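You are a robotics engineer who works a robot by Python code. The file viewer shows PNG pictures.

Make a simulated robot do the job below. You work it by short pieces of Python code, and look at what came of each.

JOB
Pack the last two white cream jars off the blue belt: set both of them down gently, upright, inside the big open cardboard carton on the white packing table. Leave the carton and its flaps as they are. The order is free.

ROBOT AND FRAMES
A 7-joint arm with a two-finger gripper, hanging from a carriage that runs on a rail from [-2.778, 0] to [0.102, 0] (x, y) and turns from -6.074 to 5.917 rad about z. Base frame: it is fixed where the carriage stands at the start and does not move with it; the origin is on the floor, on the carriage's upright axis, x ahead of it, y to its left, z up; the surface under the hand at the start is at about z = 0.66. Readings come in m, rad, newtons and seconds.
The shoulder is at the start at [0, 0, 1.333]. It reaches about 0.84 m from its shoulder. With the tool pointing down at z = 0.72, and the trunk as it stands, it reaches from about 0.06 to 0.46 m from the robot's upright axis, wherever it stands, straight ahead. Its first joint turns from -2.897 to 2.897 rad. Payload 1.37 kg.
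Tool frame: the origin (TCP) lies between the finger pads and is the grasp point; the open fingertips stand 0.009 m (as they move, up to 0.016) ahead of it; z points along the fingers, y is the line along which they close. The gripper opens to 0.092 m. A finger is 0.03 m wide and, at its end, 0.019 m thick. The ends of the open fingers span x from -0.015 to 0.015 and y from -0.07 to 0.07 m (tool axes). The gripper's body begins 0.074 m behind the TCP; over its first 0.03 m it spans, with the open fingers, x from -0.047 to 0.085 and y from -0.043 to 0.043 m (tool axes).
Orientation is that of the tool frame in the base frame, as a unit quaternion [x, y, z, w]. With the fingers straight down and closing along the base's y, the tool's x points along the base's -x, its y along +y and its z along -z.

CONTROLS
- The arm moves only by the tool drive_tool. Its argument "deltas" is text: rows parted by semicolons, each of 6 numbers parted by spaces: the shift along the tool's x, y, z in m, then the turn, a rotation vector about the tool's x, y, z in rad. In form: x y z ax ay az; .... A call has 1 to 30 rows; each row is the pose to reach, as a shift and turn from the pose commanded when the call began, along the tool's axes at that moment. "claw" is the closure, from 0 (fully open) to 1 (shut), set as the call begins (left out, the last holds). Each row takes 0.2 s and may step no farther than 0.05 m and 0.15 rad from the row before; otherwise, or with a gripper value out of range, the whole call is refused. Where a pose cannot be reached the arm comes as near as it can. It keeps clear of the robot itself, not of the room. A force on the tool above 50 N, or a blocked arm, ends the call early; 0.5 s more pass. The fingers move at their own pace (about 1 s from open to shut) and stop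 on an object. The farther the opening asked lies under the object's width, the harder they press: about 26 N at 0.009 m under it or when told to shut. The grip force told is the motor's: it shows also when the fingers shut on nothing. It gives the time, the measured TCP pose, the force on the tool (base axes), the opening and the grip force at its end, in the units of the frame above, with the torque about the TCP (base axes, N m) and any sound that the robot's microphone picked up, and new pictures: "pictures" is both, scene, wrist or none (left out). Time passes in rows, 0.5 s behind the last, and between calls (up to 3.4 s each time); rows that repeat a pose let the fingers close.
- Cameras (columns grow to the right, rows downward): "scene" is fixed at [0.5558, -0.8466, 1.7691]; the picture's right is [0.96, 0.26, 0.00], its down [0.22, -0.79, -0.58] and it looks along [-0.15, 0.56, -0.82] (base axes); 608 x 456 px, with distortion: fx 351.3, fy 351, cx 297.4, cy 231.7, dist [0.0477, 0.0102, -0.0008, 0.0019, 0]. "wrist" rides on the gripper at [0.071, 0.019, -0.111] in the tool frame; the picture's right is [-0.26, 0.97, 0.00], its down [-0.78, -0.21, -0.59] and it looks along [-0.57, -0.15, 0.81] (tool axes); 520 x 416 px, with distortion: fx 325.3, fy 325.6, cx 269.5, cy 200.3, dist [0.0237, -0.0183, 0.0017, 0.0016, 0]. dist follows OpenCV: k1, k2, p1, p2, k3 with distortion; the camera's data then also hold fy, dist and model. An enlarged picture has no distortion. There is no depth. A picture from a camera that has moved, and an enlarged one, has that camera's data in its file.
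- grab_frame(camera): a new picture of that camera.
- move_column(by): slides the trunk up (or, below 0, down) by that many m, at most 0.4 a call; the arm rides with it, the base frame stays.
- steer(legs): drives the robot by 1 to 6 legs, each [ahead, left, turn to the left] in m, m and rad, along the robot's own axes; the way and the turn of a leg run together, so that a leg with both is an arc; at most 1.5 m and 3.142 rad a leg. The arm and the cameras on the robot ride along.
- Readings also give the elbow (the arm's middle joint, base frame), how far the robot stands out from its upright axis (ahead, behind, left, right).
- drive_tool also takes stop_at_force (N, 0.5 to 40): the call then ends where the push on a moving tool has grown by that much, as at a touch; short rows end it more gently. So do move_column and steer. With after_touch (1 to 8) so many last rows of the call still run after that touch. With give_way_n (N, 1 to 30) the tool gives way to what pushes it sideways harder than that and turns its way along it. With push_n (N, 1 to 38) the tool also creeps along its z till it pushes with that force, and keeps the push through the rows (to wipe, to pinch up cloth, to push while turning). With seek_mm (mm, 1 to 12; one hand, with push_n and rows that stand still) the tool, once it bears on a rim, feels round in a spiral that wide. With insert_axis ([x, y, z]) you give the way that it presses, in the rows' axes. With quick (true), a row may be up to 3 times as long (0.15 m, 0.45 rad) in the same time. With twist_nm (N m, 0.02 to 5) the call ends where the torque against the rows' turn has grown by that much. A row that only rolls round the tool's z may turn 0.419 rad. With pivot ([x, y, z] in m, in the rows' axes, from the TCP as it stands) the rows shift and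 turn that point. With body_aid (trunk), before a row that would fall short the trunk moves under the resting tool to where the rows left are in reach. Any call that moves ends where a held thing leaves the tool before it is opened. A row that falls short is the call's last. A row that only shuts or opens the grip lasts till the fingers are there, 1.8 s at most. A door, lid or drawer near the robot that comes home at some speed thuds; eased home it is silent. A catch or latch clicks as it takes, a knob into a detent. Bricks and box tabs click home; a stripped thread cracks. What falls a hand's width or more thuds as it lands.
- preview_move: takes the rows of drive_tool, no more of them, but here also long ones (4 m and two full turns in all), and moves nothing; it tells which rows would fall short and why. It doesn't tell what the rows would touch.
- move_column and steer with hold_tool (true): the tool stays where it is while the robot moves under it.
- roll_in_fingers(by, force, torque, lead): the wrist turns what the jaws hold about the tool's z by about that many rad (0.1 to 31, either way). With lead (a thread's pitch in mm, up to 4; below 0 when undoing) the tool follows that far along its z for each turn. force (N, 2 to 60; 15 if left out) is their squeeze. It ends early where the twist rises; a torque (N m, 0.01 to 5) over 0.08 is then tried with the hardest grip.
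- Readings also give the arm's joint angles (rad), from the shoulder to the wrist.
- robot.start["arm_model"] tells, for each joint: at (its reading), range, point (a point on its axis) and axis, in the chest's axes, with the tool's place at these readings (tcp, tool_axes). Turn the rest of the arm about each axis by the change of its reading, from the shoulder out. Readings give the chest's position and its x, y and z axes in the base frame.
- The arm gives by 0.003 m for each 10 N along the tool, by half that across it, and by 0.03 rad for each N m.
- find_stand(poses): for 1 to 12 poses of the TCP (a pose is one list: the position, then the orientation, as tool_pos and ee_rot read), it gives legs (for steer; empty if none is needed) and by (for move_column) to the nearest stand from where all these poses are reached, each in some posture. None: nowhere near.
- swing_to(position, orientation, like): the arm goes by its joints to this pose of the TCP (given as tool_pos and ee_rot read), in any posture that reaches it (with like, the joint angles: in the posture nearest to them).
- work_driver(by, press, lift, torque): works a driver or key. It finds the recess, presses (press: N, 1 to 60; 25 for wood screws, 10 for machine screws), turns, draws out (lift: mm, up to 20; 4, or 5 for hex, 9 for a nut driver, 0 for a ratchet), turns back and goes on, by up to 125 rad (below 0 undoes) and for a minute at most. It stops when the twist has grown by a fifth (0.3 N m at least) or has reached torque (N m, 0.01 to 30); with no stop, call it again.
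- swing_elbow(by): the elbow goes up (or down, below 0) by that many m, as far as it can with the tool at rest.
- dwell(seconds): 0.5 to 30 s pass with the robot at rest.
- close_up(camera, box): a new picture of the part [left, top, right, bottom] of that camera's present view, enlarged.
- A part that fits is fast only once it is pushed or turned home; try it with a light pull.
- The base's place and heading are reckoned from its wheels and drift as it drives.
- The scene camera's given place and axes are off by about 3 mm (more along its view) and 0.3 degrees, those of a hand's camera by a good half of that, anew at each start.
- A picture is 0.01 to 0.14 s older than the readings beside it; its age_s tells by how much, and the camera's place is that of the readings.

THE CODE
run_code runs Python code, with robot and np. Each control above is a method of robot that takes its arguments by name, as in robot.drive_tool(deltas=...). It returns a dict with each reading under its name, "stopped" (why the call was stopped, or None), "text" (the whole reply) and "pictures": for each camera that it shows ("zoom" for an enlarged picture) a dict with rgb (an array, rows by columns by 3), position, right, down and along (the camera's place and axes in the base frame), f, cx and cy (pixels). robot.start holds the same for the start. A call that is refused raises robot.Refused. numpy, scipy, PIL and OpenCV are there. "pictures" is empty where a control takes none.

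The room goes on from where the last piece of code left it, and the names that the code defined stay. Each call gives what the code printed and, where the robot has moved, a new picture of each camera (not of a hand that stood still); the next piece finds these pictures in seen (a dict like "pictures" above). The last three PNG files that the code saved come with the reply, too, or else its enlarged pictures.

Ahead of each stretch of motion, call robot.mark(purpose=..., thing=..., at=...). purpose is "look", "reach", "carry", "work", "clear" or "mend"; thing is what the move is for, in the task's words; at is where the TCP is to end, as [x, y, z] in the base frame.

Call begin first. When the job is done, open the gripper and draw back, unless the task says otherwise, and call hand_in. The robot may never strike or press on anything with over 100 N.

Request:
begin()

```text
The code runs in /workdir/runs/start0.
time_s: 0.0
tool_pos: [0.2425, -0.3517, 1.0839]
ee_rot: [-0.001, 1.0, 0.0, 0.0]
force: [-0.1, 0.3, 0.2]
torque: [-0.01, 0.02, 0.0]
gripper_width: 0.0915
gripper_force: 0.1
joint angles: [0.824, -0.063, 1.649, 0.424, 0.0, -2.011, -0.824]
elbow: [0.0975, -0.1054, 1.2124]
trunk travel left (down, up): [-0.372, 0.288]
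robot x, y, heading: [0.0012, 0.0021, 0.002]
stands out: [0.339, 0.094, 0.094, 0.423]
chest position: [-0.0009, 0.0005, 1.3313]
chest axes: [[1.0, 0.0, 0.0], [0.0, 1.0, 0.0], [0.0, 0.0, 1.0]]
at 0 s; pictures: scene, wrist
```

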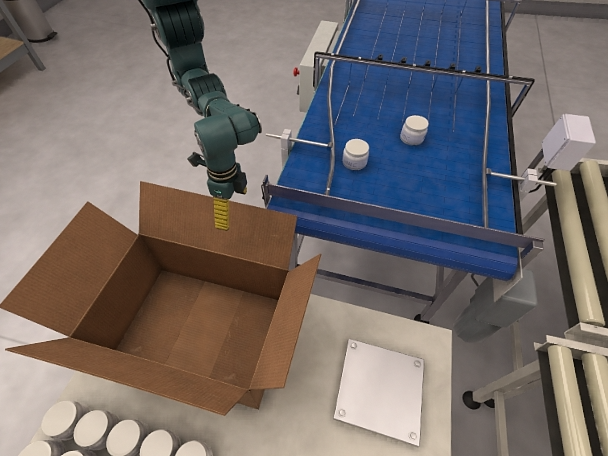

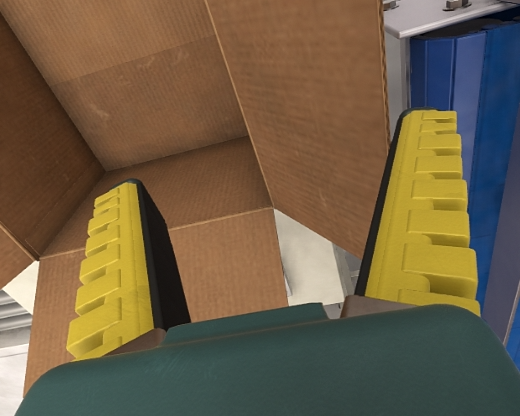

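```python
import json
from PIL import Image
s=robot.start
print(s.keys())
print(s['text'])
print(s['arm_model'])
for k,p in s['pictures'].items():
    print(k,{a:b for a,b in p.items() if a!='rgb'})
z1=robot.close_up(camera='scene',box=[325,100,445,190])
print(z1['text'])
print({a:b for a,b in z1['pictures']['zoom'].items() if a!='rgb'})
Image.fromarray(z1['pictures']['zoom']['rgb']).save('z1.png')
z2=robot.close_up(camera='scene',box=[0,170,340,425])
Image.fromarray(z2['pictures']['zoom']['rgb']).save('z2.png')
Image.fromarray(s['pictures']['scene']['rgb']).resize((1216,912),Image.LANCZOS).save('s.png')
```

```text
dict_keys(['stopped', 'text', 'time_s', 'tool_pos', 'ee_rot', 'force', 'torque', 'gripper_width', 'gripper_force', 'joint angles', 'elbow', 'trunk travel left (down, up)', 'robot x, y, heading', 'stands out', 'chest position', 'chest axes', 'pictures', 'arm_model'])
time_s: 0.0
tool_pos: [0.2425, -0.3517, 1.0839]
ee_rot: [-0.001, 1.0, 0.0, 0.0]
force: [-0.1, 0.3, 0.2]
torque: [-0.01, 0.02, 0.0]
gripper_width: 0.0915
gripper_force: 0.1
joint angles: [0.824, -0.063, 1.649, 0.424, 0.0, -2.011, -0.824]
elbow: [0.0975, -0.1054, 1.2124]
trunk travel left (down, up): [-0.372, 0.288]
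robot x, y, heading: [0.0012, 0.0021, 0.002]
stands out: [0.339, 0.094, 0.094, 0.423]
chest position: [-0.0009, 0.0005, 1.3313]
chest axes: [[1.0, 0.0, 0.0], [0.0, 1.0, 0.0], [0.0, 0.0, 1.0]]
{'at': [0.8238, -0.06318, 1.64986, 0.42342, 0.0, -2.0101, -0.8238], 'range': [[-2.86234, 2.86234], [-1.15192, 2.16421], [-0.45379, 1.65806], [0.03491, 2.56563], [-2.86234, 2.86234], [-2.00713, 2.00713], [-3.00197, 3.00197]], 'point': [[0.0, 0.0, 0.0983], [0.0, 0.0, 0.0], [-0.0067, 0.0072, -0.1555], [0.0988, -0.1067, -0.118], [0.1663, -0.1796, -0.1101], [0.2437, -0.3521, -0.0259], [0.2437, -0.3521, -0.0959]], 'axis': [[0.0, 0.0, -1.0], [-0.7337, -0.6794, 0.0], [-0.7337, -0.6794, 0.0], [-0.7337, -0.6794, 0.0], [0.6149, -0.6641, 0.4253], [-0.7338, -0.6794, 0.0001], [0.0, -0.0001, -1.0]], 'slides': [False, False, False, False, False, False, False], 'tcp': [0.2437, -0.3521, -0.2489], 'tool_axes': [[-1.0, 0.0, 0.0], [0.0, 1.0, -0.0001], [0.0, -0.0001, -1.0]]}
scene {'position': array([ 0.5558, -0.8466,  1.7691]), 'right': array([0.9644, 0.2646, 0.    ]), 'down': array([ 0.216 , -0.7875, -0.5772]), 'along': array([-0.1527,  0.5567, -0.8166]), 'f': 351.3, 'cx': 297.4, 'cy': 231.7, 'fy': 351.0, 'dist': array([ 0.0477,  0.0102, -0.0008,  0.0019,  0.    ]), 'model': 'radial', 'age_s': 0.11}
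wrist {'position': array([ 0.173 , -0.3328,  1.1946]), 'right': array([ 0.2611,  0.9653, -0.001 ]), 'down': array([ 0.7802, -0.2105,  0.5891]), 'along': array([ 0.5684, -0.1546, -0.8081]), 'f': 325.3, 'cx': 269.5, 'cy': 200.3, 'fy': 325.6, 'dist': array([ 0.0237, -0.0183,  0.0017,  0.0016,  0.    ]), 'model': 'radial', 'age_s': 0.111}
5.08 times; it has an f, cx and cy of its own
{'position': array([ 0.5558, -0.8466,  1.7691]), 'right': array([0.9644, 0.2646, 0.    ]), 'down': array([ 0.216 , -0.7875, -0.5772]), 'along': array([-0.1527,  0.5567, -0.8166]), 'f': 1784.9, 'cx': -136.0, 'cy': 664.0, 'age_s': 0.11}
at 0 s; pictures: z1.png, z2.png, s.png
```

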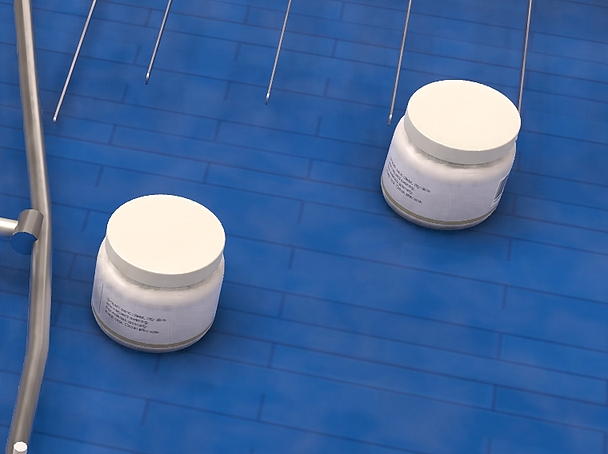

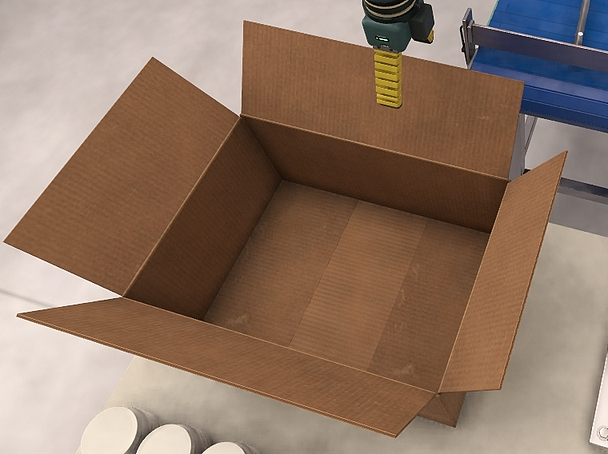

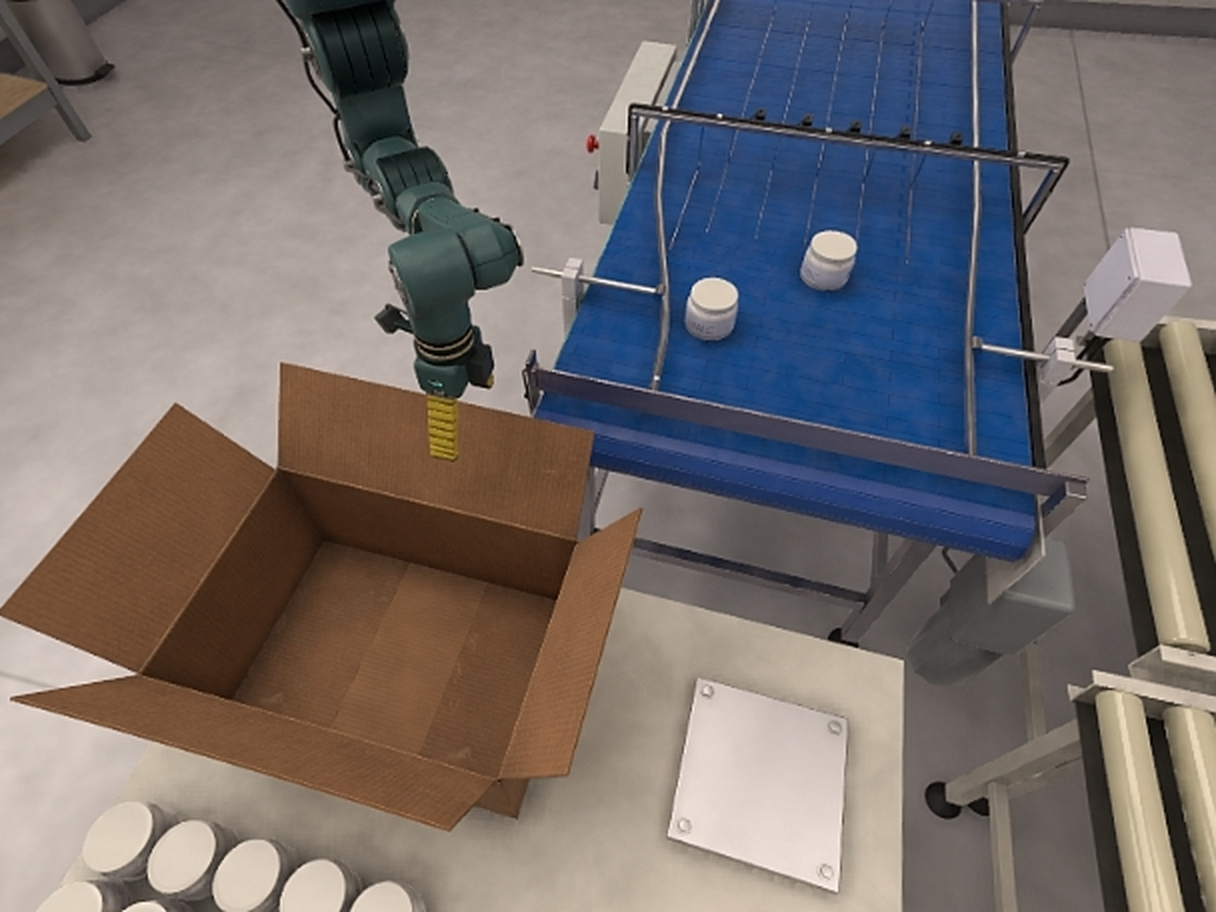

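```python
import cv2
from scipy.spatial.transform import Rotation as R
from scipy.optimize import least_squares
def ray(p,u,v):
    fx=p['f'];fy=p.get('fy',fx)
    K=np.array([[fx,0,p['cx']],[0,fy,p['cy']],[0,0,1]],float)
    d=np.array(p.get('dist',np.zeros(5)),float)
    x,y=cv2.undistortPoints(np.array([[[u,v]]],float),K,d)[0,0]
    r=x*np.array(p['right'])+y*np.array(p['down'])+np.array(p['along'])
    return np.array(p['position'],float),r/np.linalg.norm(r)
def proj(p,X):
    X=np.atleast_2d(X).astype(float)-p['position']
    C=np.stack([X@p['right'],X@p['down'],X@p['along']],1)
    fx=p['f'];fy=p.get('fy',fx)
    K=np.array([[fx,0,p['cx']],[0,fy,p['cy']],[0,0,1]],float)
    d=np.array(p.get('dist',np.zeros(5)),float)
    return cv2.projectPoints(C,np.zeros(3),np.zeros(3),K,d)[0][:,0]
def atz(p,u,v,z):
    o,r=ray(p,u,v);return o+r*(z-o[2])/r[2]
def tri(*obs):
    A=np.zeros((3,3));b=np.zeros(3);rs=[]
    for p,u,v in obs:
        o,r=ray(p,u,v);M=np.eye(3)-np.outer(r,r);A+=M;b+=M@o;rs.append((o,M))
    X=np.linalg.solve(A,b)
    return X,[round(float(np.linalg.norm(M@(X-o))),4) for o,M in rs]
np.set_printoptions(precision=4,suppress=True)
S0=s['pictures']['scene'];W0=s['pictures']['wrist'];Z1=z1['pictures']['zoom'];Z2=z2['pictures']['zoom']
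print('rim ++',tri((Z2,509,181),(W0,273,207)))
print('rim +-',tri((Z2,439,392),(W0,39,260)))
for z in (0.85,0.88,0.9):
  print(z,[atz(Z2,u,v,z) for u,v in [(242,115),(509,181),(439,392),(124,296)]])
for z in (0.66,):
  print(z,[atz(Z2,u,v,z) for u,v in [(282,180),(456,427),(490,233),(203,319)]])
z3=robot.close_up(camera='scene',box=[240,150,340,250]);Z3=z3['pictures']['zoom']
Image.fromarray(Z3['rgb']).save('z3.png')
z4=robot.close_up(camera='wrist',box=[360,0,520,128]);Z4=z4['pictures']['zoom']
Image.fromarray(Z4['rgb']).save('z4.png')
Image.fromarray(W0['rgb']).resize((1040,832),Image.LANCZOS).save('w.png')
```

```text
rim ++ (array([ 0.4011, -0.3874,  0.8892]), [0.0035, 0.0035])
rim +- (array([ 0.401 , -0.708 ,  0.8928]), [0.0019, 0.0019])
0.85 [array([-0.0965, -0.3613,  0.85  ]), array([ 0.3961, -0.3637,  0.85  ]), array([ 0.3951, -0.7002,  0.85  ]), array([-0.0973, -0.6986,  0.85  ])]
0.88 [array([-0.0752, -0.3771,  0.88  ]), array([ 0.4014, -0.3794,  0.88  ]), array([ 0.4003, -0.7049,  0.88  ]), array([-0.076 , -0.7034,  0.88  ])]
0.9 [array([-0.061 , -0.3877,  0.9   ]), array([ 0.4048, -0.3899,  0.9   ]), array([ 0.4038, -0.7081,  0.9   ]), array([-0.0618, -0.7066,  0.9   ])]
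0.66 [array([-0.0735, -0.3813,  0.66  ]), array([ 0.4055, -0.7116,  0.66  ]), array([ 0.3596, -0.3804,  0.66  ]), array([-0.0746, -0.6668,  0.66  ])]
at 0 s; pictures: z3.png, z4.png, w.png
```

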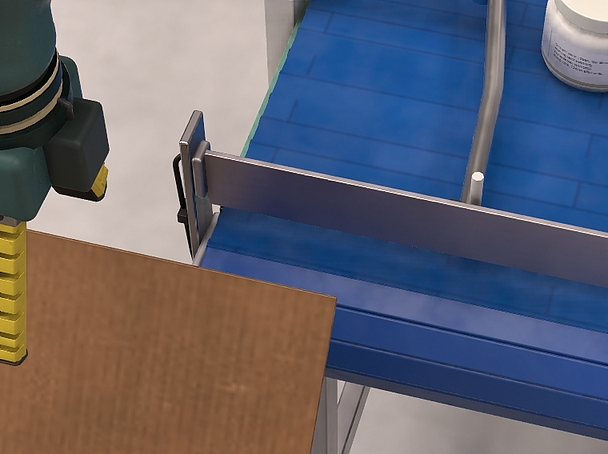

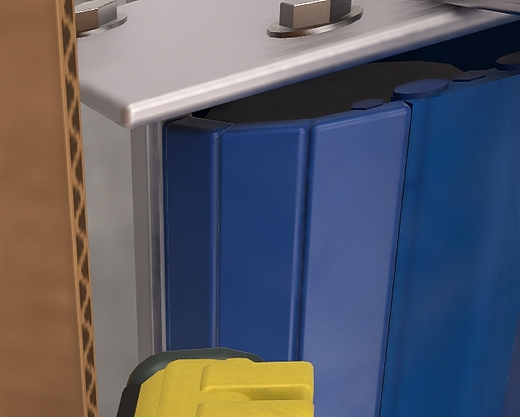

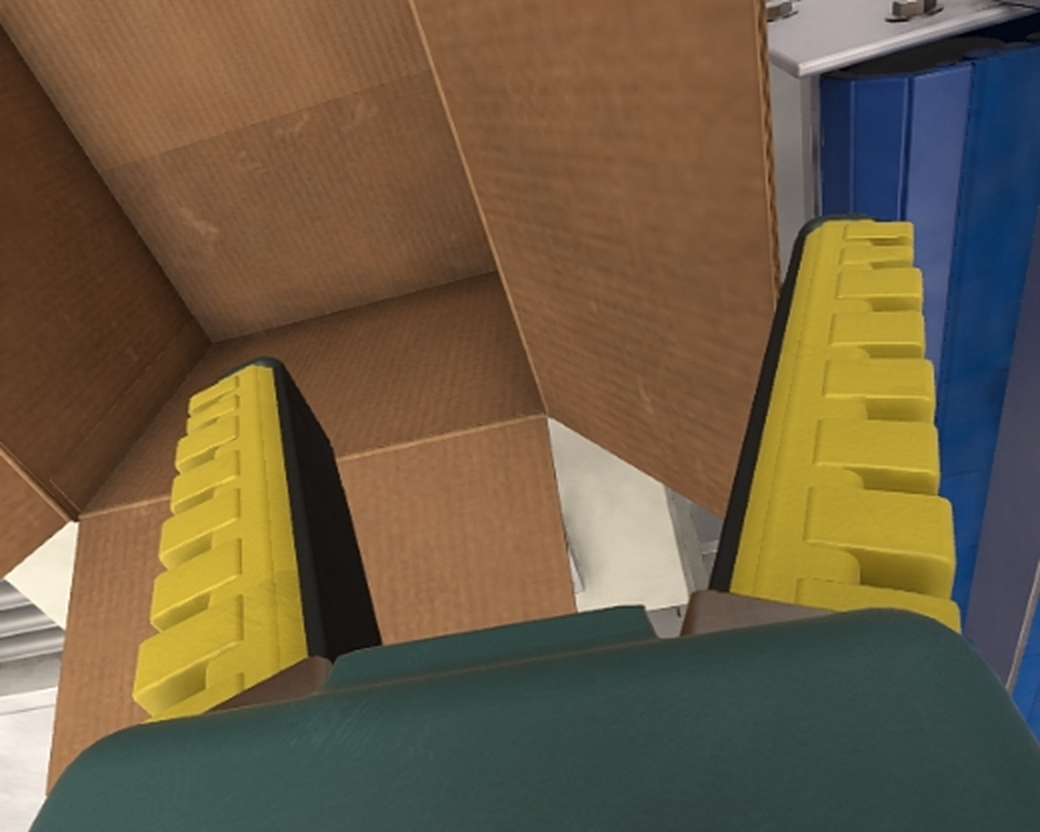

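```python
def atax(p,u,v,ax,val):
    o,r=ray(p,u,v);return o+r*(val-o[ax])/r[ax]
print('flap +y',atax(Z2,245,21,0,-0.07),atax(Z2,523,82,0,0.402))
print('flap -x',atax(Z2,153,57,1,-0.383),atax(Z2,4,242,1,-0.706))
print('flap +x',atax(Z2,566,151,1,-0.383),atax(Z2,501,389,1,-0.706))
print('flap -y',atax(Z2,17,315,0,-0.07),atax(Z2,396,436,0,0.402))
print('belt',tri((Z3,209,247),(Z4,408,103)),tri((Z3,201,266),(Z4,312,120)))
for z in (0.70,0.74,0.78,0.82):
    print(z,atz(Z1,153,305,z),atz(Z1,441,187,z), np.linalg.norm(atz(Z1,153,305,z)-Z1['position']))
za=robot.close_up(camera='scene',box=[326,132,386,177]);ZA=za['pictures']['zoom'];print(za['text'])
zb=robot.close_up(camera='scene',box=[385,108,445,153]);ZB=zb['pictures']['zoom']
Image.fromarray(ZA['rgb']).save('za.png');Image.fromarray(ZB['rgb']).save('zb.png')
z5=robot.close_up(camera='scene',box=[250,20,550,245]);Z5=z5['pictures']['zoom']
Image.fromarray(Z5['rgb']).save('z5.png')
```

```text
flap +y [-0.07   -0.2807  1.0151] [ 0.402  -0.2964  1.0343]
flap -x [-0.1747 -0.383   1.0091] [-0.1655 -0.706   1.0201]
flap +x [ 0.4882 -0.383   1.014 ] [ 0.4898 -0.706   1.019 ]
flap -y [-0.07   -0.7806  1.0367] [ 0.402  -0.7831  1.0501]
belt (array([ 0.2703, -0.162 ,  0.8785]), [0.0029, 0.0029]) (array([ 0.2695, -0.184 ,  0.8791]), [0.0059, 0.0059])
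0.7 [0.4948 0.3101 0.7   ] [0.7194 0.5297 0.7   ] 1.5763111134134122
0.74 [0.497  0.2669 0.74  ] [0.7132 0.4782 0.74  ] 1.5173339882272399
0.78 [0.4993 0.2236 0.78  ] [0.7071 0.4267 0.78  ] 1.4583568630410677
0.82 [0.5016 0.1803 0.82  ] [0.701  0.3752 0.82  ] 1.3993797378548962
10.13 times; it has an f, cx and cy of its own
at 0 s; pictures: za.png, zb.png, z5.png
```

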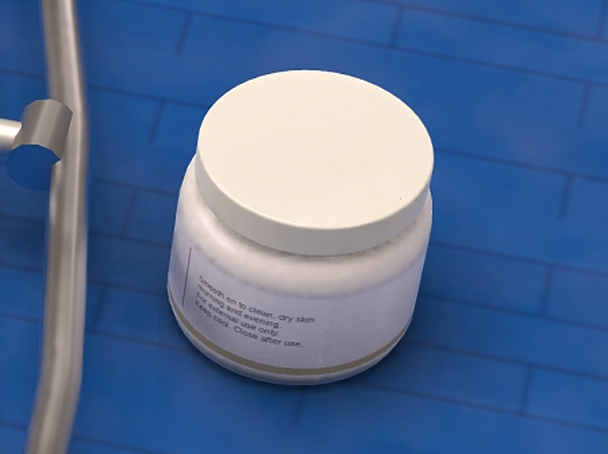

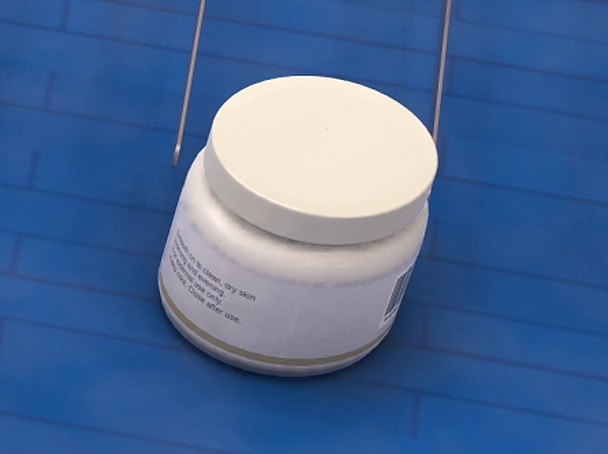

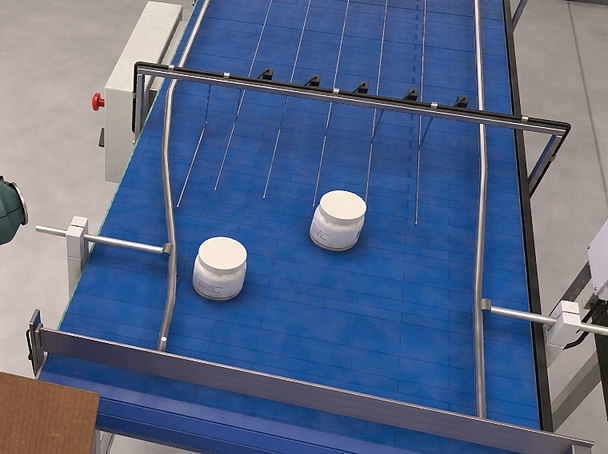

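```python
def lid_contour(p,seed,tol=10):
    im=cv2.GaussianBlur(p['rgb'],(0,0),1.0).astype(int)
    c=im[seed[1],seed[0]]
    m=(np.abs(im-c).max(2)<tol).astype(np.uint8)
    m=cv2.morphologyEx(m,cv2.MORPH_OPEN,np.ones((5,5),np.uint8))
    n,l=cv2.connectedComponents(m);m=(l==l[seed[1],seed[0]]).astype(np.uint8)
    cs,_=cv2.findContours(m,cv2.RETR_EXTERNAL,cv2.CHAIN_APPROX_NONE)
    return max(cs,key=len)[:,0].astype(float)
def circ(p,pts,z):
    P=np.array([atz(p,u,v,z)[:2] for u,v in pts])
    f=lambda q:np.linalg.norm(P-q[:2],axis=1)-q[2]
    r=least_squares(f,[*P.mean(0),0.04],loss='soft_l1',f_scale=0.0005)
    return r.x,np.std(f(r.x))
cA=lid_contour(ZA,(315,150),18);cB=lid_contour(ZB,(325,150),18)
for z in (0.94,0.96,0.98,1.0):
    print(z,circ(ZA,cA[::4],z),circ(ZB,cB[::4],z))
bA=[(168,298),(178,322),(200,345),(240,366),(280,375),(320,374),(360,364),(390,345),(410,318)]
bB=[(159,285),(170,312),(200,338),(240,357),(290,365),(330,362),(365,350),(388,330)]
for z in (0.88,0.89,0.90,0.91):
    print(z,circ(ZA,bA,z),circ(ZB,bB,z))
z6=robot.close_up(camera='scene',box=[20,370,150,456]);Z6=z6['pictures']['zoom']
Image.fromarray(Z6['rgb']).save('z6.png')
im=ZA['rgb'].copy()
for u,v in cA.astype(int): im[v,u]=(255,0,0)
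for u,v in bA: cv2.circle(im,(u,v),2,(0,255,0),-1)
Image.fromarray(im).save('za.png')
```

```text
0.94 (array([0.5044, 0.1218, 0.0395]), np.float64(0.0002279672395685684)) (array([0.6917, 0.3059, 0.0395]), np.float64(0.0002587941304671062))
0.96 (array([0.5057, 0.0984, 0.0386]), np.float64(0.0002224622512060378)) (array([0.6884, 0.2781, 0.0385]), np.float64(0.0002525492742707229))
0.98 (array([0.5069, 0.075 , 0.0376]), np.float64(0.00021695779764514106)) (array([0.6851, 0.2503, 0.0376]), np.float64(0.00024630457374752896))
1.0 (array([0.5082, 0.0517, 0.0367]), np.float64(0.00021145386188931736)) (array([0.6819, 0.2225, 0.0366]), np.float64(0.0002400600288539305))
0.88 (array([0.5041, 0.1163, 0.0441]), np.float64(0.0002800785434067756)) (array([0.6908, 0.3001, 0.0444]), np.float64(0.0003018446915028989))
0.89 (array([0.5047, 0.1055, 0.0436]), np.float64(0.0002768967390045425)) (array([0.6893, 0.2872, 0.0439]), np.float64(0.00029843268294645303))
0.9 (array([0.5053, 0.0946, 0.0431]), np.float64(0.0002737165605020449)) (array([0.6877, 0.2743, 0.0434]), np.float64(0.00029502232660122684))
0.91 (array([0.5059, 0.0838, 0.0426]), np.float64(0.00027053778575432353)) (array([0.6862, 0.2614, 0.0429]), np.float64(0.0002916120799376549))
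at 0 s; pictures: z6.png, za.png
```

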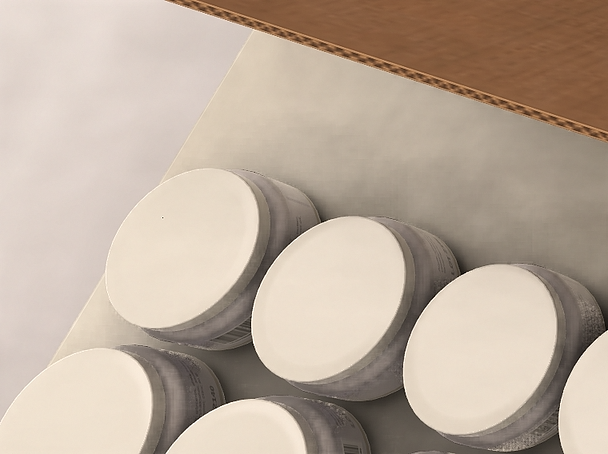

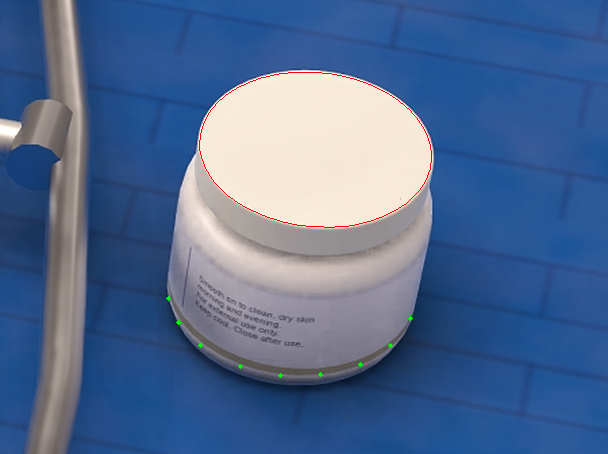

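```python
AM=s['arm_model']
q0=np.array(AM['at']);PT=np.array(AM['point']);AX=np.array(AM['axis']);AX/=np.linalg.norm(AX,axis=1)[:,None]
RNG=np.array(AM['range']);TCP0=np.array(AM['tcp']);RT0=np.array(AM['tool_axes']).T
def fk(q,chest=np.array([0,0,1.3325]),head=0):
    Rm=R.from_rotvec([0,0,head]).as_matrix();t=np.array(chest,float);pts=[];axs=[]
    for i in range(7):
        pts.append(Rm@PT[i]+t);axs.append(Rm@AX[i])
        Ri=R.from_rotvec(AX[i]*(q[i]-q0[i])).as_matrix()
        t=t+Rm@(PT[i]-Ri@PT[i]);Rm=Rm@Ri
    return np.array(pts),Rm@TCP0+t,Rm@RT0,np.array(axs)
P,T,Rt,A_=fk(q0)
z7=robot.close_up(camera='scene',box=[120,0,300,135]);Z7=z7['pictures']['zoom']
z8=robot.close_up(camera='scene',box=[130,95,320,237]);Z8=z8['pictures']['zoom']
for n,Z in (('z7',Z7),('z8',Z8)):
    im=cv2.resize(Z['rgb'],None,fx=2,fy=2,interpolation=cv2.INTER_CUBIC)
    im=(255*(im/255.)**0.7).astype(np.uint8)
    uv=proj(Z,np.vstack([P,T]))*2
    for i in range(8):
        cv2.circle(im,tuple(int(a) for a in uv[i]),4,(255,0,0),-1)
        cv2.putText(im,str(i+1),tuple(int(a)+5 for a in uv[i]),0,0.6,(255,255,0),1)
        if i: cv2.line(im,tuple(int(a) for a in uv[i-1]),tuple(int(a) for a in uv[i]),(255,0,0),1)
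    cv2.circle(im,tuple(int(a) for a in proj(Z,W0['position'])[0]*2),4,(0,0,255),-1)
    Image.fromarray(im).save(n+'.png')
    print(n,'mm per px',[(round(float((p-Z['position'])@Z['along']/Z['f']/2*1000),3)) for p in P])
# +y flap edge as intersection of two planes
def plane(p,a,b):
    o,r1=ray(p,*a);_,r2=ray(p,*b);n=np.cross(r1,r2);return n/np.linalg.norm(n),o
n1,o1=plane(Z2,(245,21),(523,82))
for uv in [(383,15),(388,130)]:
    o,r=ray(W0,*uv);print(o+r*((o1-o)@n1)/(r@n1))
n1,o1=plane(Z2,(242,115),(509,181))
for uv in [(206,2),(273,207)]:
    o,r=ray(W0,*uv);print(o+r*((o1-o)@n1)/(r@n1))
print('floor corner',atax(W0,105,170,0,0.399),atax(W0,105,170,1,-0.704))
```

```text
z7 mm per px [0.346, 0.379, 0.434, 0.389, 0.365, 0.291, 0.315]
z8 mm per px [0.368, 0.403, 0.461, 0.413, 0.387, 0.309, 0.335]
[ 0.2054 -0.2882  1.024 ]
[ 0.2627 -0.2892  1.0252]
[ 0.1841 -0.3876  0.8976]
[ 0.3925 -0.3883  0.8971]
floor corner [ 0.399  -0.7191  0.659 ] [ 0.3902 -0.704   0.6799]
at 0 s; pictures: z7.png, z8.png
```

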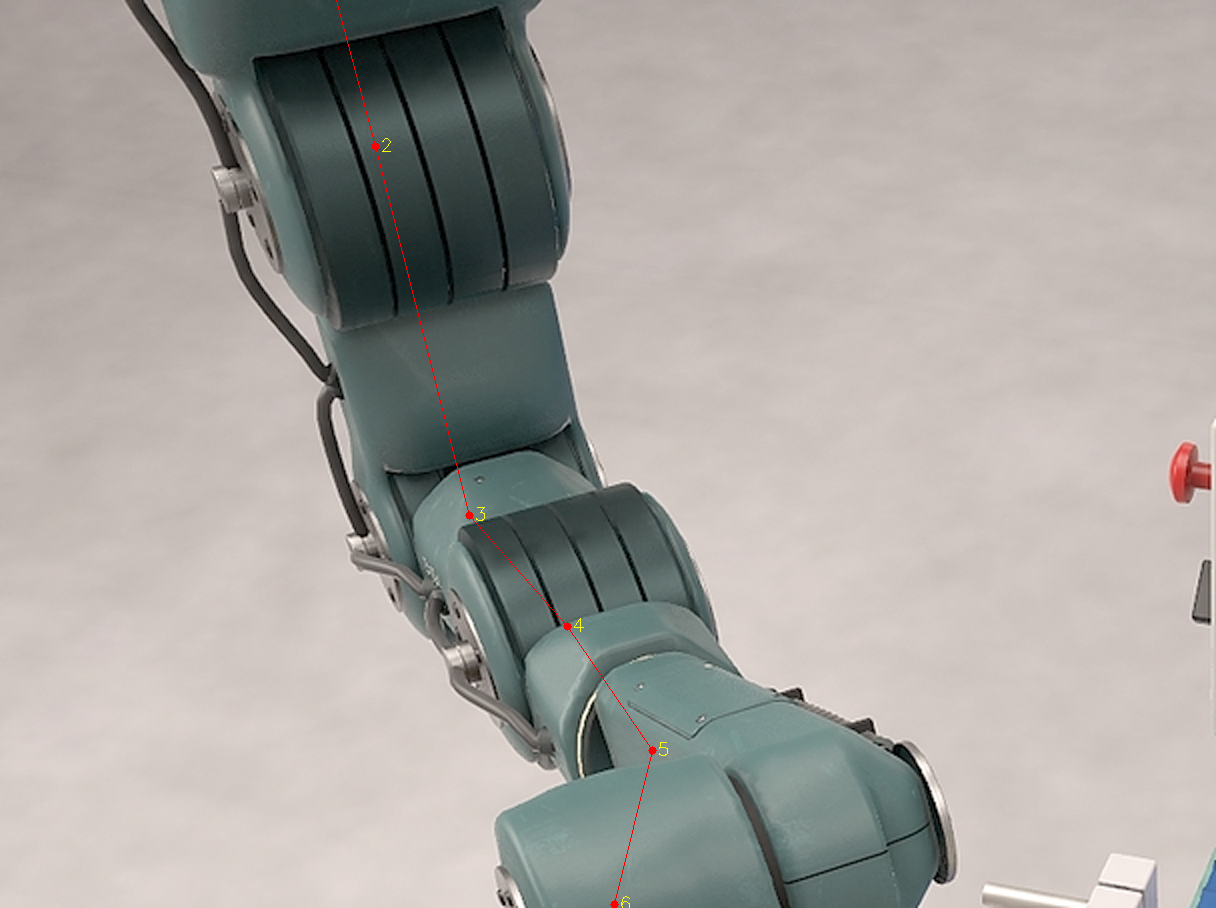

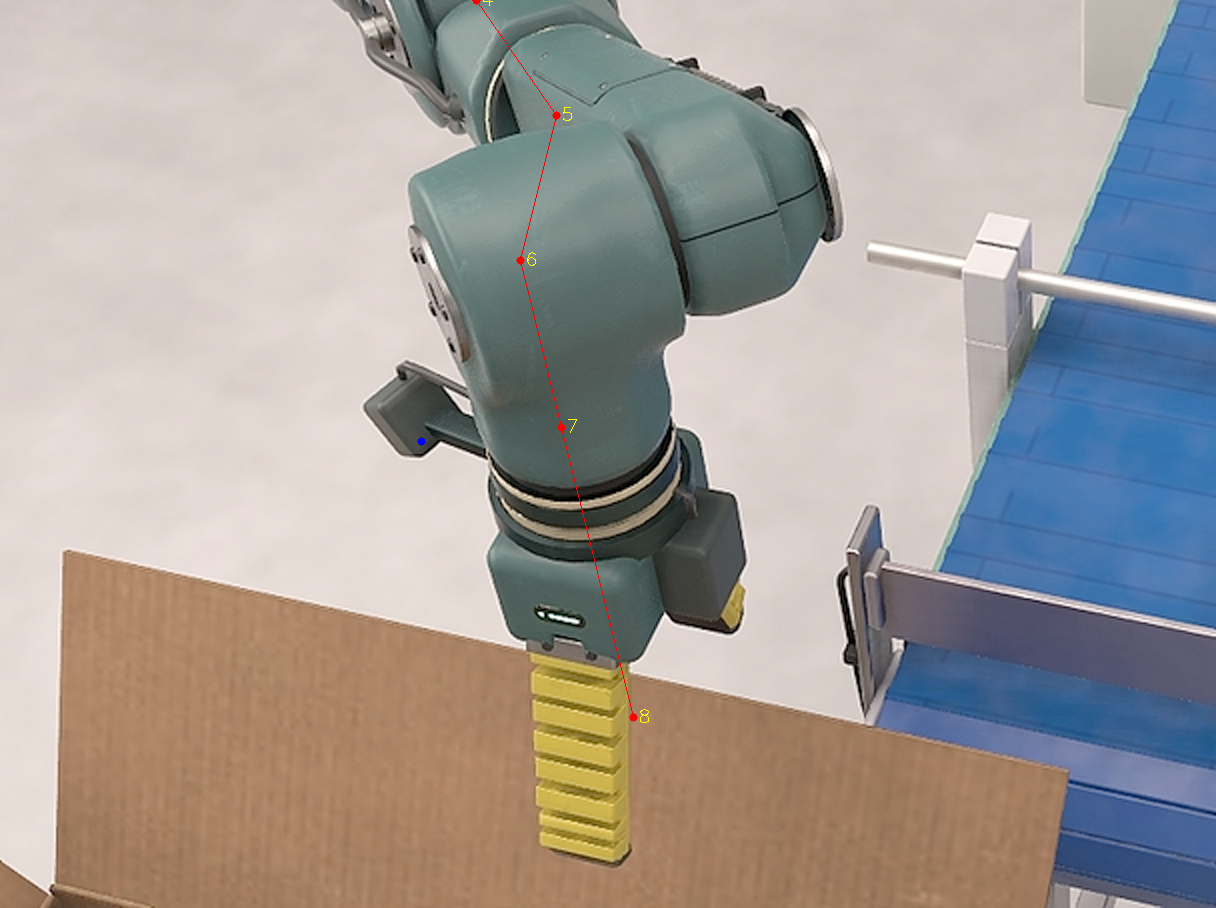

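```python
print('crossbar',atax(Z5,137,67,0,0.262),atax(Z5,137,67,0,0.25))
for z in (0.9,0.92,0.94): print('rod ends',z,atz(Z1,390,123,z),atz(Z1,268,103,z),atz(Z5,416,224,z),'rail',atz(Z1,42,280,z))
print('stop plate',atax(Z3,195,111,1,-0.16),atax(Z3,207,153,1,-0.15))
def quad(a,b,c,d,n=50,m=16):
    a,b,c,d=map(np.array,(a,b,c,d));u=np.linspace(0,1,n)[:,None,None];v=np.linspace(0,1,m)[None,:,None]
    return ((a*(1-u)+b*u)*(1-v)+(d*(1-u)+c*u)*v).reshape(-1,3)
x0,x1,y0,y1,zr=-0.067,0.402,-0.707,-0.386,0.893
OB=np.vstack([quad((x0,y1,zr),(x1,y1,zr),(x1,-0.289,1.026),(x0,-0.289,1.026)),
 quad((x0,y0,zr),(x1,y0,zr),(x1,-0.78,1.04),(x0,-0.78,1.04)),
 quad((x1,y0,zr),(x1,y1,zr),(0.49,y1,1.026),(0.49,y0,1.026)),
 quad((x0,y0,zr),(x0,y1,zr),(-0.168,y1,1.02),(-0.168,y0,1.02)),
 quad((x0,y1,zr),(x1,y1,zr),(x1,y1,.66),(x0,y1,.66)),quad((x0,y0,zr),(x1,y0,zr),(x1,y0,.66),(x0,y0,.66)),
 quad((x0,y0,zr),(x0,y1,zr),(x0,y1,.66),(x0,y0,.66)),quad((x1,y0,zr),(x1,y1,zr),(x1,y1,.66),(x1,y0,.66))])
from scipy.spatial import cKDTree
KD=cKDTree(OB)
def spheres(q,chest,jar=None):
    P,T,Rt,A=fk(q,chest);L={}
    seg=lambda a,b,r,n=10:(np.linspace(a,b,n),r)
    fe=P[4]+A[4]*0.198; fs=P[4]-A[4]*0.093
    L['up']=seg(P[1],P[2],0.06);L['mid']=seg(P[2],fs,0.05);L['fore']=seg(fs,fe,0.045,30)
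    L['wrist']=seg(P[5],fe,0.05);L['hand']=seg(P[5],T-Rt[:,2]*0.1,0.05)
    L['cam']=seg(T+Rt@[0.075,0.02,-0.12],T+Rt@[-0.05,0,-0.11],0.03)
    L['f1']=seg(T+Rt@[0,0.056,0],T+Rt@[0,0.056,-0.08],0.022);L['f2']=seg(T+Rt@[0,-0.056,0],T+Rt@[0,-0.056,-0.08],0.022)
    if jar: L['jar']=seg(T-[0,0,0.03],T-[0,0,0.035],0.058,2)
    return L
def clear(q,chest,jar=None):
    return {k:round(float(KD.query(p)[0].min()-r),3) for k,(p,r) in spheres(q,chest,jar).items()}
def orient(az,lean):
    # az: direction that tool -x faces; lean: fingers tilt out along az
    return (R.from_rotvec([0,0,az])*R.from_rotvec([0,-lean,0])*R.from_quat([0,1,0,0]))
def ik(pos,rot,chest,q3=None,qi=None):
    if qi is None:
        az=np.arctan2(pos[1]-chest[1],pos[0]-chest[0]);qi=np.array([-az-0.1,0.8,0.2 if q3 is None else q3,0.2,0,-1.2,0])
    def f(q):
        P,T,Rt,A=fk(q,chest)
        e=[*(T-pos),*(0.3*R.from_matrix(Rt@rot.as_matrix().T).as_rotvec())]
        return np.array(e+([0.002*(q[2]-q3)] if q3 is not None else list(0.002*(q-qi))))
    r=least_squares(f,np.clip(qi,RNG[:,0]+1e-4,RNG[:,1]-1e-4),bounds=(RNG[:,0],RNG[:,1]))
    return r.x,np.linalg.norm(f(r.x)[:6])
for lean in (0,10,20):
  for X in (0.08,0.24):
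    best=[]
    for Y in (-0.50,-0.53,-0.56,-0.59):
      for zc in (1.2,1.23,1.26,1.29,1.32):
        ch=np.array([0.1,0,zc]);pos=np.array([X,Y,0.73]);d=np.hypot(X-0.1,Y)
        az=np.arctan2(Y,X-0.1)+np.arcsin(0.0604/d)
        q,e=ik(pos,orient(az,np.radians(lean)),ch,q3=-0.42)
        if e<5e-4:
            c=clear(q,ch,1);best.append((min(c.values()),min(c,key=c.get),Y,zc,q.round(2).tolist()))
    best.sort(reverse=True)
    print(lean,X);[print('   ',b) for b in best[:4]]
```

```text
crossbar [0.262  0.4899 1.0349] [0.25   0.5445 1.0049]
rod ends 0.9 [0.6452 0.3364 0.9   ] [0.5526 0.3357 0.9   ] [0.8322 0.3403 0.9   ] rail [0.4265 0.0979 0.9   ]
rod ends 0.92 [0.6432 0.3091 0.92  ] [0.5527 0.3085 0.92  ] [0.8258 0.313  0.92  ] rail [0.4295 0.0762 0.92  ]
rod ends 0.94 [0.6411 0.2819 0.94  ] [0.5528 0.2813 0.94  ] [0.8194 0.2857 0.94  ] rail [0.4325 0.0544 0.94  ]
stop plate [ 0.2713 -0.16    1.0184] [ 0.2728 -0.15    0.9688]
0 0.08
    (-0.035, 'fore', -0.56, 1.2, [1.5, 1.17, -0.25, 0.35, 0.0, -1.27, 0.0])
    (-0.039, 'fore', -0.5, 1.23, [1.49, 0.82, -0.42, 1.16, 0.0, -1.55, 0.0])
    (-0.039, 'fore', -0.5, 1.2, [1.49, 0.81, -0.42, 1.28, 0.0, -1.66, 0.0])
    (-0.04, 'fore', -0.5, 1.26, [1.49, 0.85, -0.42, 1.0, 0.0, -1.43, 0.0])
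0 0.24
    (-0.039, 'fore', -0.53, 1.2, [1.2, 1.08, -0.42, 0.79, 0.0, -1.44, 0.0])
    (-0.04, 'fore', -0.5, 1.26, [1.18, 0.99, -0.42, 0.75, 0.0, -1.31, 0.0])
    (-0.04, 'fore', -0.5, 1.23, [1.18, 0.92, -0.42, 0.98, 0.0, -1.48, 0.0])
    (-0.041, 'fore', -0.5, 1.2, [1.18, 0.89, -0.42, 1.13, 0.0, -1.6, 0.0])
10 0.08
    (-0.039, 'fore', -0.5, 1.23, [1.49, 0.65, -0.42, 1.41, 0.0, -1.47, 0.0])
    (-0.039, 'fore', -0.5, 1.2, [1.49, 0.65, -0.42, 1.51, 0.0, -1.57, 0.0])
    (-0.039, 'fore', -0.59, 1.2, [1.5, 1.13, -0.42, 0.68, 0.0, -1.21, 0.0])
    (-0.04, 'fore', -0.5, 1.32, [1.49, 0.75, -0.42, 0.93, 0.0, -1.09, 0.0])
10 0.24
    (-0.039, 'fore', -0.53, 1.26, [1.2, 0.92, -0.42, 0.86, 0.0, -1.19, 0.0])
    (-0.039, 'fore', -0.53, 1.2, [1.2, 0.85, -0.42, 1.19, 0.0, -1.45, 0.0])
    (-0.04, 'fore', -0.5, 1.29, [1.18, 0.79, -0.42, 0.97, 0.0, -1.17, 0.0])
    (-0.04, 'fore', -0.5, 1.2, [1.18, 0.72, -0.42, 1.4, 0.0, -1.53, 0.0])
20 0.08
    (-0.038, 'fore', -0.5, 1.23, [1.49, 0.51, -0.4, 1.57, 0.0, -1.33, 0.0])
    (-0.039, 'fore', -0.5, 1.26, [1.49, 0.51, -0.4, 1.46, 0.0, -1.23, 0.0])
    (-0.039, 'fore', -0.53, 1.23, [1.49, 0.62, -0.41, 1.41, 0.0, -1.28, 0.0])
    (-0.04, 'fore', -0.5, 1.32, [1.49, 0.57, -0.4, 1.17, 0.0, -0.99, 0.0])
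20 0.24
    (-0.03, 'fore', -0.56, 1.29, [1.22, 0.99, -0.29, 0.38, 0.0, -0.73, 0.0])
    (-0.038, 'fore', -0.5, 1.26, [1.18, 0.59, -0.4, 1.35, 0.0, -1.19, 0.0])
    (-0.039, 'fore', -0.5, 1.23, [1.18, 0.58, -0.4, 1.47, 0.0, -1.3, 0.0])
    (-0.039, 'fore', -0.53, 1.26, [1.2, 0.72, -0.41, 1.16, 0.0, -1.12, 0.0])
at 0 s; pictures: none, as the robot has not moved
```

```python
def ik_up(pos,rot,cx,q3=-0.44,q4=0.045,cy=0.0):
    az=np.arctan2(pos[1]-cy,pos[0]-cx)
    mk=lambda v:np.array([v[0],v[1],q3,q4,v[2],v[3],v[4]])
    def f(v):
        P,T,Rt,A=fk(mk(v),[cx,cy,v[5]])
        return np.array([*(T-pos),*(0.3*R.from_matrix(Rt@rot.as_matrix().T).as_rotvec())])
    r=least_squares(f,[-az-0.1,1.2,0,-0.8,0,pos[2]+0.55])
    return mk(r.x),r.x[5],np.linalg.norm(r.fun)
for lean,X,azf in ((0,0.165,0),(0,0.15,0),(15,0.035,None),(13,0.035,None)):
    for Y in (-0.47,-0.49,-0.51,-0.53,-0.55,-0.57,-0.59):
        pos=np.array([X,Y,0.73]);d=np.hypot(X-0.1,Y)
        az=np.arctan2(Y,X-0.1)+np.arcsin(0.0604/d) if azf is None else azf
        q,zc,e=ik_up(pos,orient(az,np.radians(lean)),0.1)
        print(lean,X,Y,round(zc,3),round(e,4),q.round(2),clear(q,[0.1,0,zc],1))
def rows(p0,r0,poses):
    out=[]
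    for p,r in poses:
        out.append(' '.join('%.5f'%v for v in [*r0.inv().apply(np.array(p)-p0),*(r0.inv()*r).as_rotvec()]))
    return '; '.join(out)
p0=np.array(s['tool_pos']);r0=R.from_quat(s['ee_rot'])
pv=robot.preview_move(deltas=rows(p0,r0,[((0.36,-0.15,1.085),r0),((0.405,0.1,1.04),r0),((0.405,0.1,0.955),r0)]))
print(pv)
```

```text
0 0.165 -0.47 1.316 0.0 [ 1.31  1.22 -0.44  0.04  0.   -0.82 -1.31] {'up': 0.219, 'mid': 0.081, 'fore': 0.017, 'wrist': 0.041, 'hand': 0.034, 'cam': 0.034, 'f1': 0.006, 'f2': 0.118, 'jar': 0.026}
0 0.165 -0.49 1.289 0.0 [ 1.32  1.28 -0.44  0.04  0.   -0.88 -1.32] {'up': 0.201, 'mid': 0.066, 'fore': 0.02, 'wrist': 0.057, 'hand': 0.054, 'cam': 0.054, 'f1': 0.026, 'f2': 0.138, 'jar': 0.046}
0 0.165 -0.51 1.258 0.0 [ 1.33  1.34 -0.44  0.04  0.   -0.94 -1.33] {'up': 0.182, 'mid': 0.05, 'fore': 0.02, 'wrist': 0.075, 'hand': 0.074, 'cam': 0.074, 'f1': 0.046, 'f2': 0.119, 'jar': 0.066}
0 0.165 -0.53 1.222 0.0 [ 1.34  1.41 -0.44  0.04  0.   -1.01 -1.34] {'up': 0.16, 'mid': 0.032, 'fore': 0.016, 'wrist': 0.093, 'hand': 0.094, 'cam': 0.094, 'f1': 0.066, 'f2': 0.099, 'jar': 0.086}
0 0.165 -0.55 1.178 0.0 [ 1.34  1.49 -0.44  0.04  0.   -1.09 -1.34] {'up': 0.136, 'mid': 0.011, 'fore': 0.006, 'wrist': 0.112, 'hand': 0.107, 'cam': 0.114, 'f1': 0.086, 'f2': 0.079, 'jar': 0.099}
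0 0.165 -0.57 1.121 0.0 [ 1.35  1.59 -0.44  0.04  0.   -1.2  -1.35] {'up': 0.108, 'mid': -0.016, 'fore': -0.012, 'wrist': 0.1, 'hand': 0.087, 'cam': 0.107, 'f1': 0.106, 'f2': 0.059, 'jar': 0.079}
0 0.165 -0.59 1.023 0.0 [ 1.36  1.76 -0.44  0.04  0.   -1.36 -1.36] {'up': 0.082, 'mid': -0.044, 'fore': -0.039, 'wrist': 0.081, 'hand': 0.067, 'cam': 0.087, 'f1': 0.126, 'f2': 0.039, 'jar': 0.059}
0 0.15 -0.47 1.319 0.0 [ 1.34  1.21 -0.44  0.04  0.   -0.82 -1.34] {'up': 0.22, 'mid': 0.082, 'fore': 0.018, 'wrist': 0.042, 'hand': 0.034, 'cam': 0.034, 'f1': 0.006, 'f2': 0.118, 'jar': 0.026}
0 0.15 -0.49 1.292 0.0 [ 1.35  1.27 -0.44  0.04  0.   -0.88 -1.35] {'up': 0.203, 'mid': 0.067, 'fore': 0.022, 'wrist': 0.059, 'hand': 0.054, 'cam': 0.054, 'f1': 0.026, 'f2': 0.138, 'jar': 0.046}
0 0.15 -0.51 1.261 0.0 [ 1.35  1.33 -0.44  0.04  0.   -0.94 -1.35] {'up': 0.183, 'mid': 0.051, 'fore': 0.022, 'wrist': 0.076, 'hand': 0.074, 'cam': 0.074, 'f1': 0.046, 'f2': 0.119, 'jar': 0.066}
0 0.15 -0.53 1.225 0.0 [ 1.36  1.4  -0.44  0.04  0.   -1.01 -1.36] {'up': 0.161, 'mid': 0.033, 'fore': 0.018, 'wrist': 0.095, 'hand': 0.094, 'cam': 0.094, 'f1': 0.066, 'f2': 0.099, 'jar': 0.086}
0 0.15 -0.55 1.182 0.0 [ 1.37  1.48 -0.44  0.04  0.   -1.09 -1.37] {'up': 0.137, 'mid': 0.013, 'fore': 0.008, 'wrist': 0.113, 'hand': 0.107, 'cam': 0.112, 'f1': 0.086, 'f2': 0.079, 'jar': 0.099}
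0 0.15 -0.57 1.126 0.0 [ 1.38  1.58 -0.44  0.04  0.   -1.19 -1.38] {'up': 0.11, 'mid': -0.014, 'fore': -0.01, 'wrist': 0.1, 'hand': 0.087, 'cam': 0.107, 'f1': 0.106, 'f2': 0.059, 'jar': 0.079}
0 0.15 -0.59 1.034 0.0 [ 1.38  1.74 -0.44  0.04  0.   -1.34 -1.38] {'up': 0.082, 'mid': -0.044, 'fore': -0.039, 'wrist': 0.082, 'hand': 0.067, 'cam': 0.087, 'f1': 0.126, 'f2': 0.039, 'jar': 0.059}
15 0.035 -0.47 1.373 0.0 [ 1.58  1.07 -0.44  0.04  0.   -0.42  0.  ] {'up': 0.253, 'mid': 0.107, 'fore': 0.001, 'wrist': 0.002, 'hand': -0.011, 'cam': -0.023, 'f1': 0.042, 'f2': 0.024, 'jar': 0.026}
15 0.035 -0.49 1.353 0.0 [ 1.58  1.12 -0.44  0.04  0.   -0.46  0.  ] {'up': 0.239, 'mid': 0.096, 'fore': 0.009, 'wrist': 0.018, 'hand': 0.008, 'cam': -0.025, 'f1': 0.062, 'f2': 0.024, 'jar': 0.044}
15 0.035 -0.51 1.331 0.0 [ 1.58  1.17 -0.44  0.04  0.   -0.52  0.  ] {'up': 0.224, 'mid': 0.083, 'fore': 0.015, 'wrist': 0.035, 'hand': 0.028, 'cam': -0.009, 'f1': 0.082, 'f2': 0.024, 'jar': 0.044}
15 0.035 -0.53 1.306 0.0 [ 1.58  1.23 -0.44  0.04  0.   -0.57  0.  ] {'up': 0.208, 'mid': 0.07, 'fore': 0.02, 'wrist': 0.051, 'hand': 0.047, 'cam': 0.011, 'f1': 0.102, 'f2': 0.024, 'jar': 0.044}
15 0.035 -0.55 1.278 0.0 [ 1.58  1.28 -0.44  0.04  0.   -0.63  0.  ] {'up': 0.19, 'mid': 0.055, 'fore': 0.021, 'wrist': 0.065, 'hand': 0.052, 'cam': 0.031, 'f1': 0.122, 'f2': 0.024, 'jar': 0.044}
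15 0.035 -0.57 1.246 0.0 [ 1.58  1.35 -0.44  0.04  0.   -0.69  0.  ] {'up': 0.171, 'mid': 0.039, 'fore': 0.019, 'wrist': 0.065, 'hand': 0.052, 'cam': 0.051, 'f1': 0.115, 'f2': 0.024, 'jar': 0.044}
15 0.035 -0.59 1.21 0.0 [ 1.58  1.42 -0.44  0.04  0.   -0.76  0.  ] {'up': 0.149, 'mid': 0.021, 'fore': 0.014, 'wrist': 0.065, 'hand': 0.052, 'cam': 0.067, 'f1': 0.095, 'f2': 0.024, 'jar': 0.044}
13 0.035 -0.47 1.368 0.0 [ 1.58  1.09 -0.44  0.04  0.   -0.47  0.  ] {'up': 0.249, 'mid': 0.105, 'fore': 0.006, 'wrist': 0.009, 'hand': -0.005, 'cam': -0.025, 'f1': 0.045, 'f2': 0.024, 'jar': 0.026}
13 0.035 -0.49 1.347 0.0 [ 1.58  1.14 -0.44  0.04  0.   -0.52  0.  ] {'up': 0.235, 'mid': 0.093, 'fore': 0.013, 'wrist': 0.026, 'hand': 0.015, 'cam': -0.026, 'f1': 0.065, 'f2': 0.024, 'jar': 0.044}
13 0.035 -0.51 1.324 0.0 [ 1.58  1.19 -0.44  0.04  0.   -0.57  0.  ] {'up': 0.22, 'mid': 0.08, 'fore': 0.019, 'wrist': 0.042, 'hand': 0.034, 'cam': -0.006, 'f1': 0.085, 'f2': 0.024, 'jar': 0.044}
13 0.035 -0.53 1.298 0.0 [ 1.58  1.25 -0.44  0.04  0.   -0.62  0.  ] {'up': 0.203, 'mid': 0.066, 'fore': 0.022, 'wrist': 0.058, 'hand': 0.052, 'cam': 0.014, 'f1': 0.105, 'f2': 0.024, 'jar': 0.044}
13 0.035 -0.55 1.269 0.0 [ 1.58  1.31 -0.44  0.04  0.   -0.68  0.  ] {'up': 0.185, 'mid': 0.051, 'fore': 0.023, 'wrist': 0.066, 'hand': 0.052, 'cam': 0.034, 'f1': 0.125, 'f2': 0.024, 'jar': 0.044}
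13 0.035 -0.57 1.235 0.0 [ 1.58  1.37 -0.44  0.04  0.   -0.75  0.  ] {'up': 0.164, 'mid': 0.035, 'fore': 0.02, 'wrist': 0.066, 'hand': 0.052, 'cam': 0.054, 'f1': 0.115, 'f2': 0.024, 'jar': 0.044}
13 0.035 -0.59 1.196 0.0 [ 1.58  1.45 -0.44  0.04  0.   -0.82  0.  ] {'up': 0.142, 'mid': 0.016, 'fore': 0.012, 'wrist': 0.066, 'hand': 0.052, 'cam': 0.063, 'f1': 0.095, 'f2': 0.024, 'jar': 0.044}
{'stopped': None, 'text': 'would fall short: row 1, 2, 3 (row 1: joint 3, 6 at its end (1 is at the shoulder); short by 0.222 m and 0.0 rad; another posture of the arm reaches the last pose; with body_aid the robot looks for a place from which the rows are in reach)', 'would fall short': 'row 1, 2, 3 (row 1: joint 3, 6 at its end (1 is at the shoulder); short by 0.222 m and 0.0 rad; another posture of the arm reaches the last pose; with body_aid the robot looks for a place from which the rows are in reach)', 'pictures': {}}
at 0 s; pictures: scene, wrist
```

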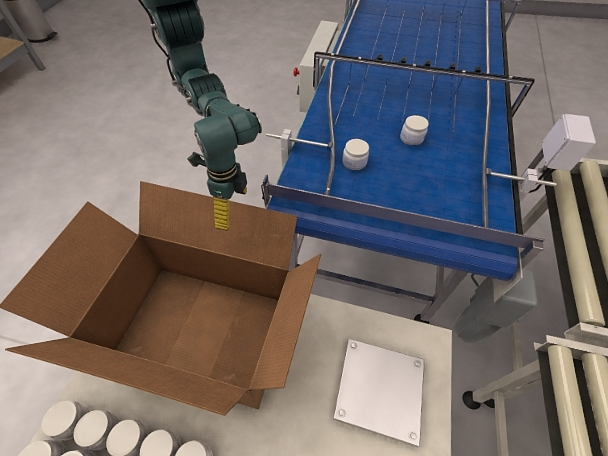

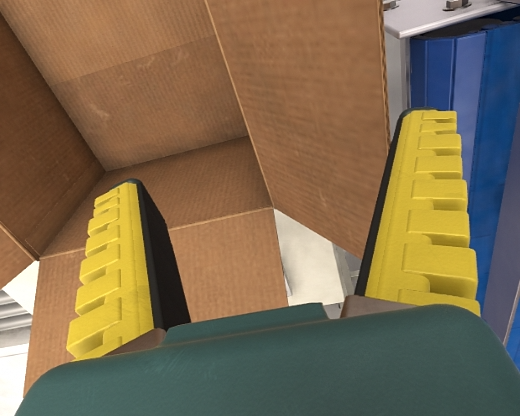

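```python
from scipy.spatial.transform import Slerp
sm=lambda t:t*t*(3-2*t)
def arc(p0,r0,p1,r1,c,n,bulge=0,zf=None,ease=sm):
    a0=np.arctan2(p0[1]-c[1],p0[0]-c[0]);a1=np.arctan2(p1[1]-c[1],p1[0]-c[0])
    d0=np.hypot(p0[1]-c[1],p0[0]-c[0]);d1=np.hypot(p1[1]-c[1],p1[0]-c[0])
    sl=Slerp([0,1],R.concatenate([r0,r1]));out=[]
    for i in range(1,n+1):
        t=ease(i/n);a=a0+(a1-a0)*t;d=d0+(d1-d0)*t+bulge*np.sin(np.pi*t)
        z=p0[2]+(p1[2]-p0[2])*(zf(t) if zf else t)
        out.append((np.array([c[0]+d*np.cos(a),c[1]+d*np.sin(a),z]),sl(t)))
    return out
for b in (0.02,0.04):
    ps=arc(p0,r0,np.array([0.405,0.1,1.035]),r0,(0,0),16,b,lambda t:t*t)
    print(robot.preview_move(deltas=rows(p0,r0,ps+[((0.405,0.1,0.99),r0),((0.405,0.1,0.95),r0)]))['text'])
for z in (1.035,0.95):
    print(ik(np.array([0.405,0.1,z]),r0,[0,0,1.3325],qi=np.array([-0.39,-0.1,1.5,0.5,0,-1.9,0.39])))
rB=orient(np.radians(31),np.radians(15))
print(robot.find_stand(poses=[[0.688,0.278,0.955,*rB.as_quat()],[0.506,0.1,0.955,0,1,0,0],[0.16,-0.5,0.73,0,1,0,0]])['text'])
z9=robot.close_up(camera='scene',box=[110,255,290,390]);Z9=z9['pictures']['zoom']
Image.fromarray((255*(Z9['rgb']/255.)**0.7).astype(np.uint8)).resize((1216,908),Image.LANCZOS).save('z9.png')
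print(atz(Z2,358,200,.66),atz(Z2,427,220,.66),atz(Z2,290,345,.66),atz(Z2,370,368,.66))
```

```text
every row is in reach
every row is in reach
(array([-0.3874, -0.1997,  1.5802,  0.5628,  0.0001, -1.9434,  0.3854]), np.float64(5.514498246407208e-06))
(array([-0.3874, -0.2476,  1.4505,  0.5388,  0.0001, -1.7418,  0.3854]), np.float64(5.663541852777999e-06))
legs: None
by: None
[ 0.0907 -0.3822  0.66  ] [ 0.2355 -0.3867  0.66  ] [ 0.0921 -0.6666  0.66  ] [ 0.2383 -0.6651  0.66  ]
at 0 s; pictures: scene, wrist, z9.png
```

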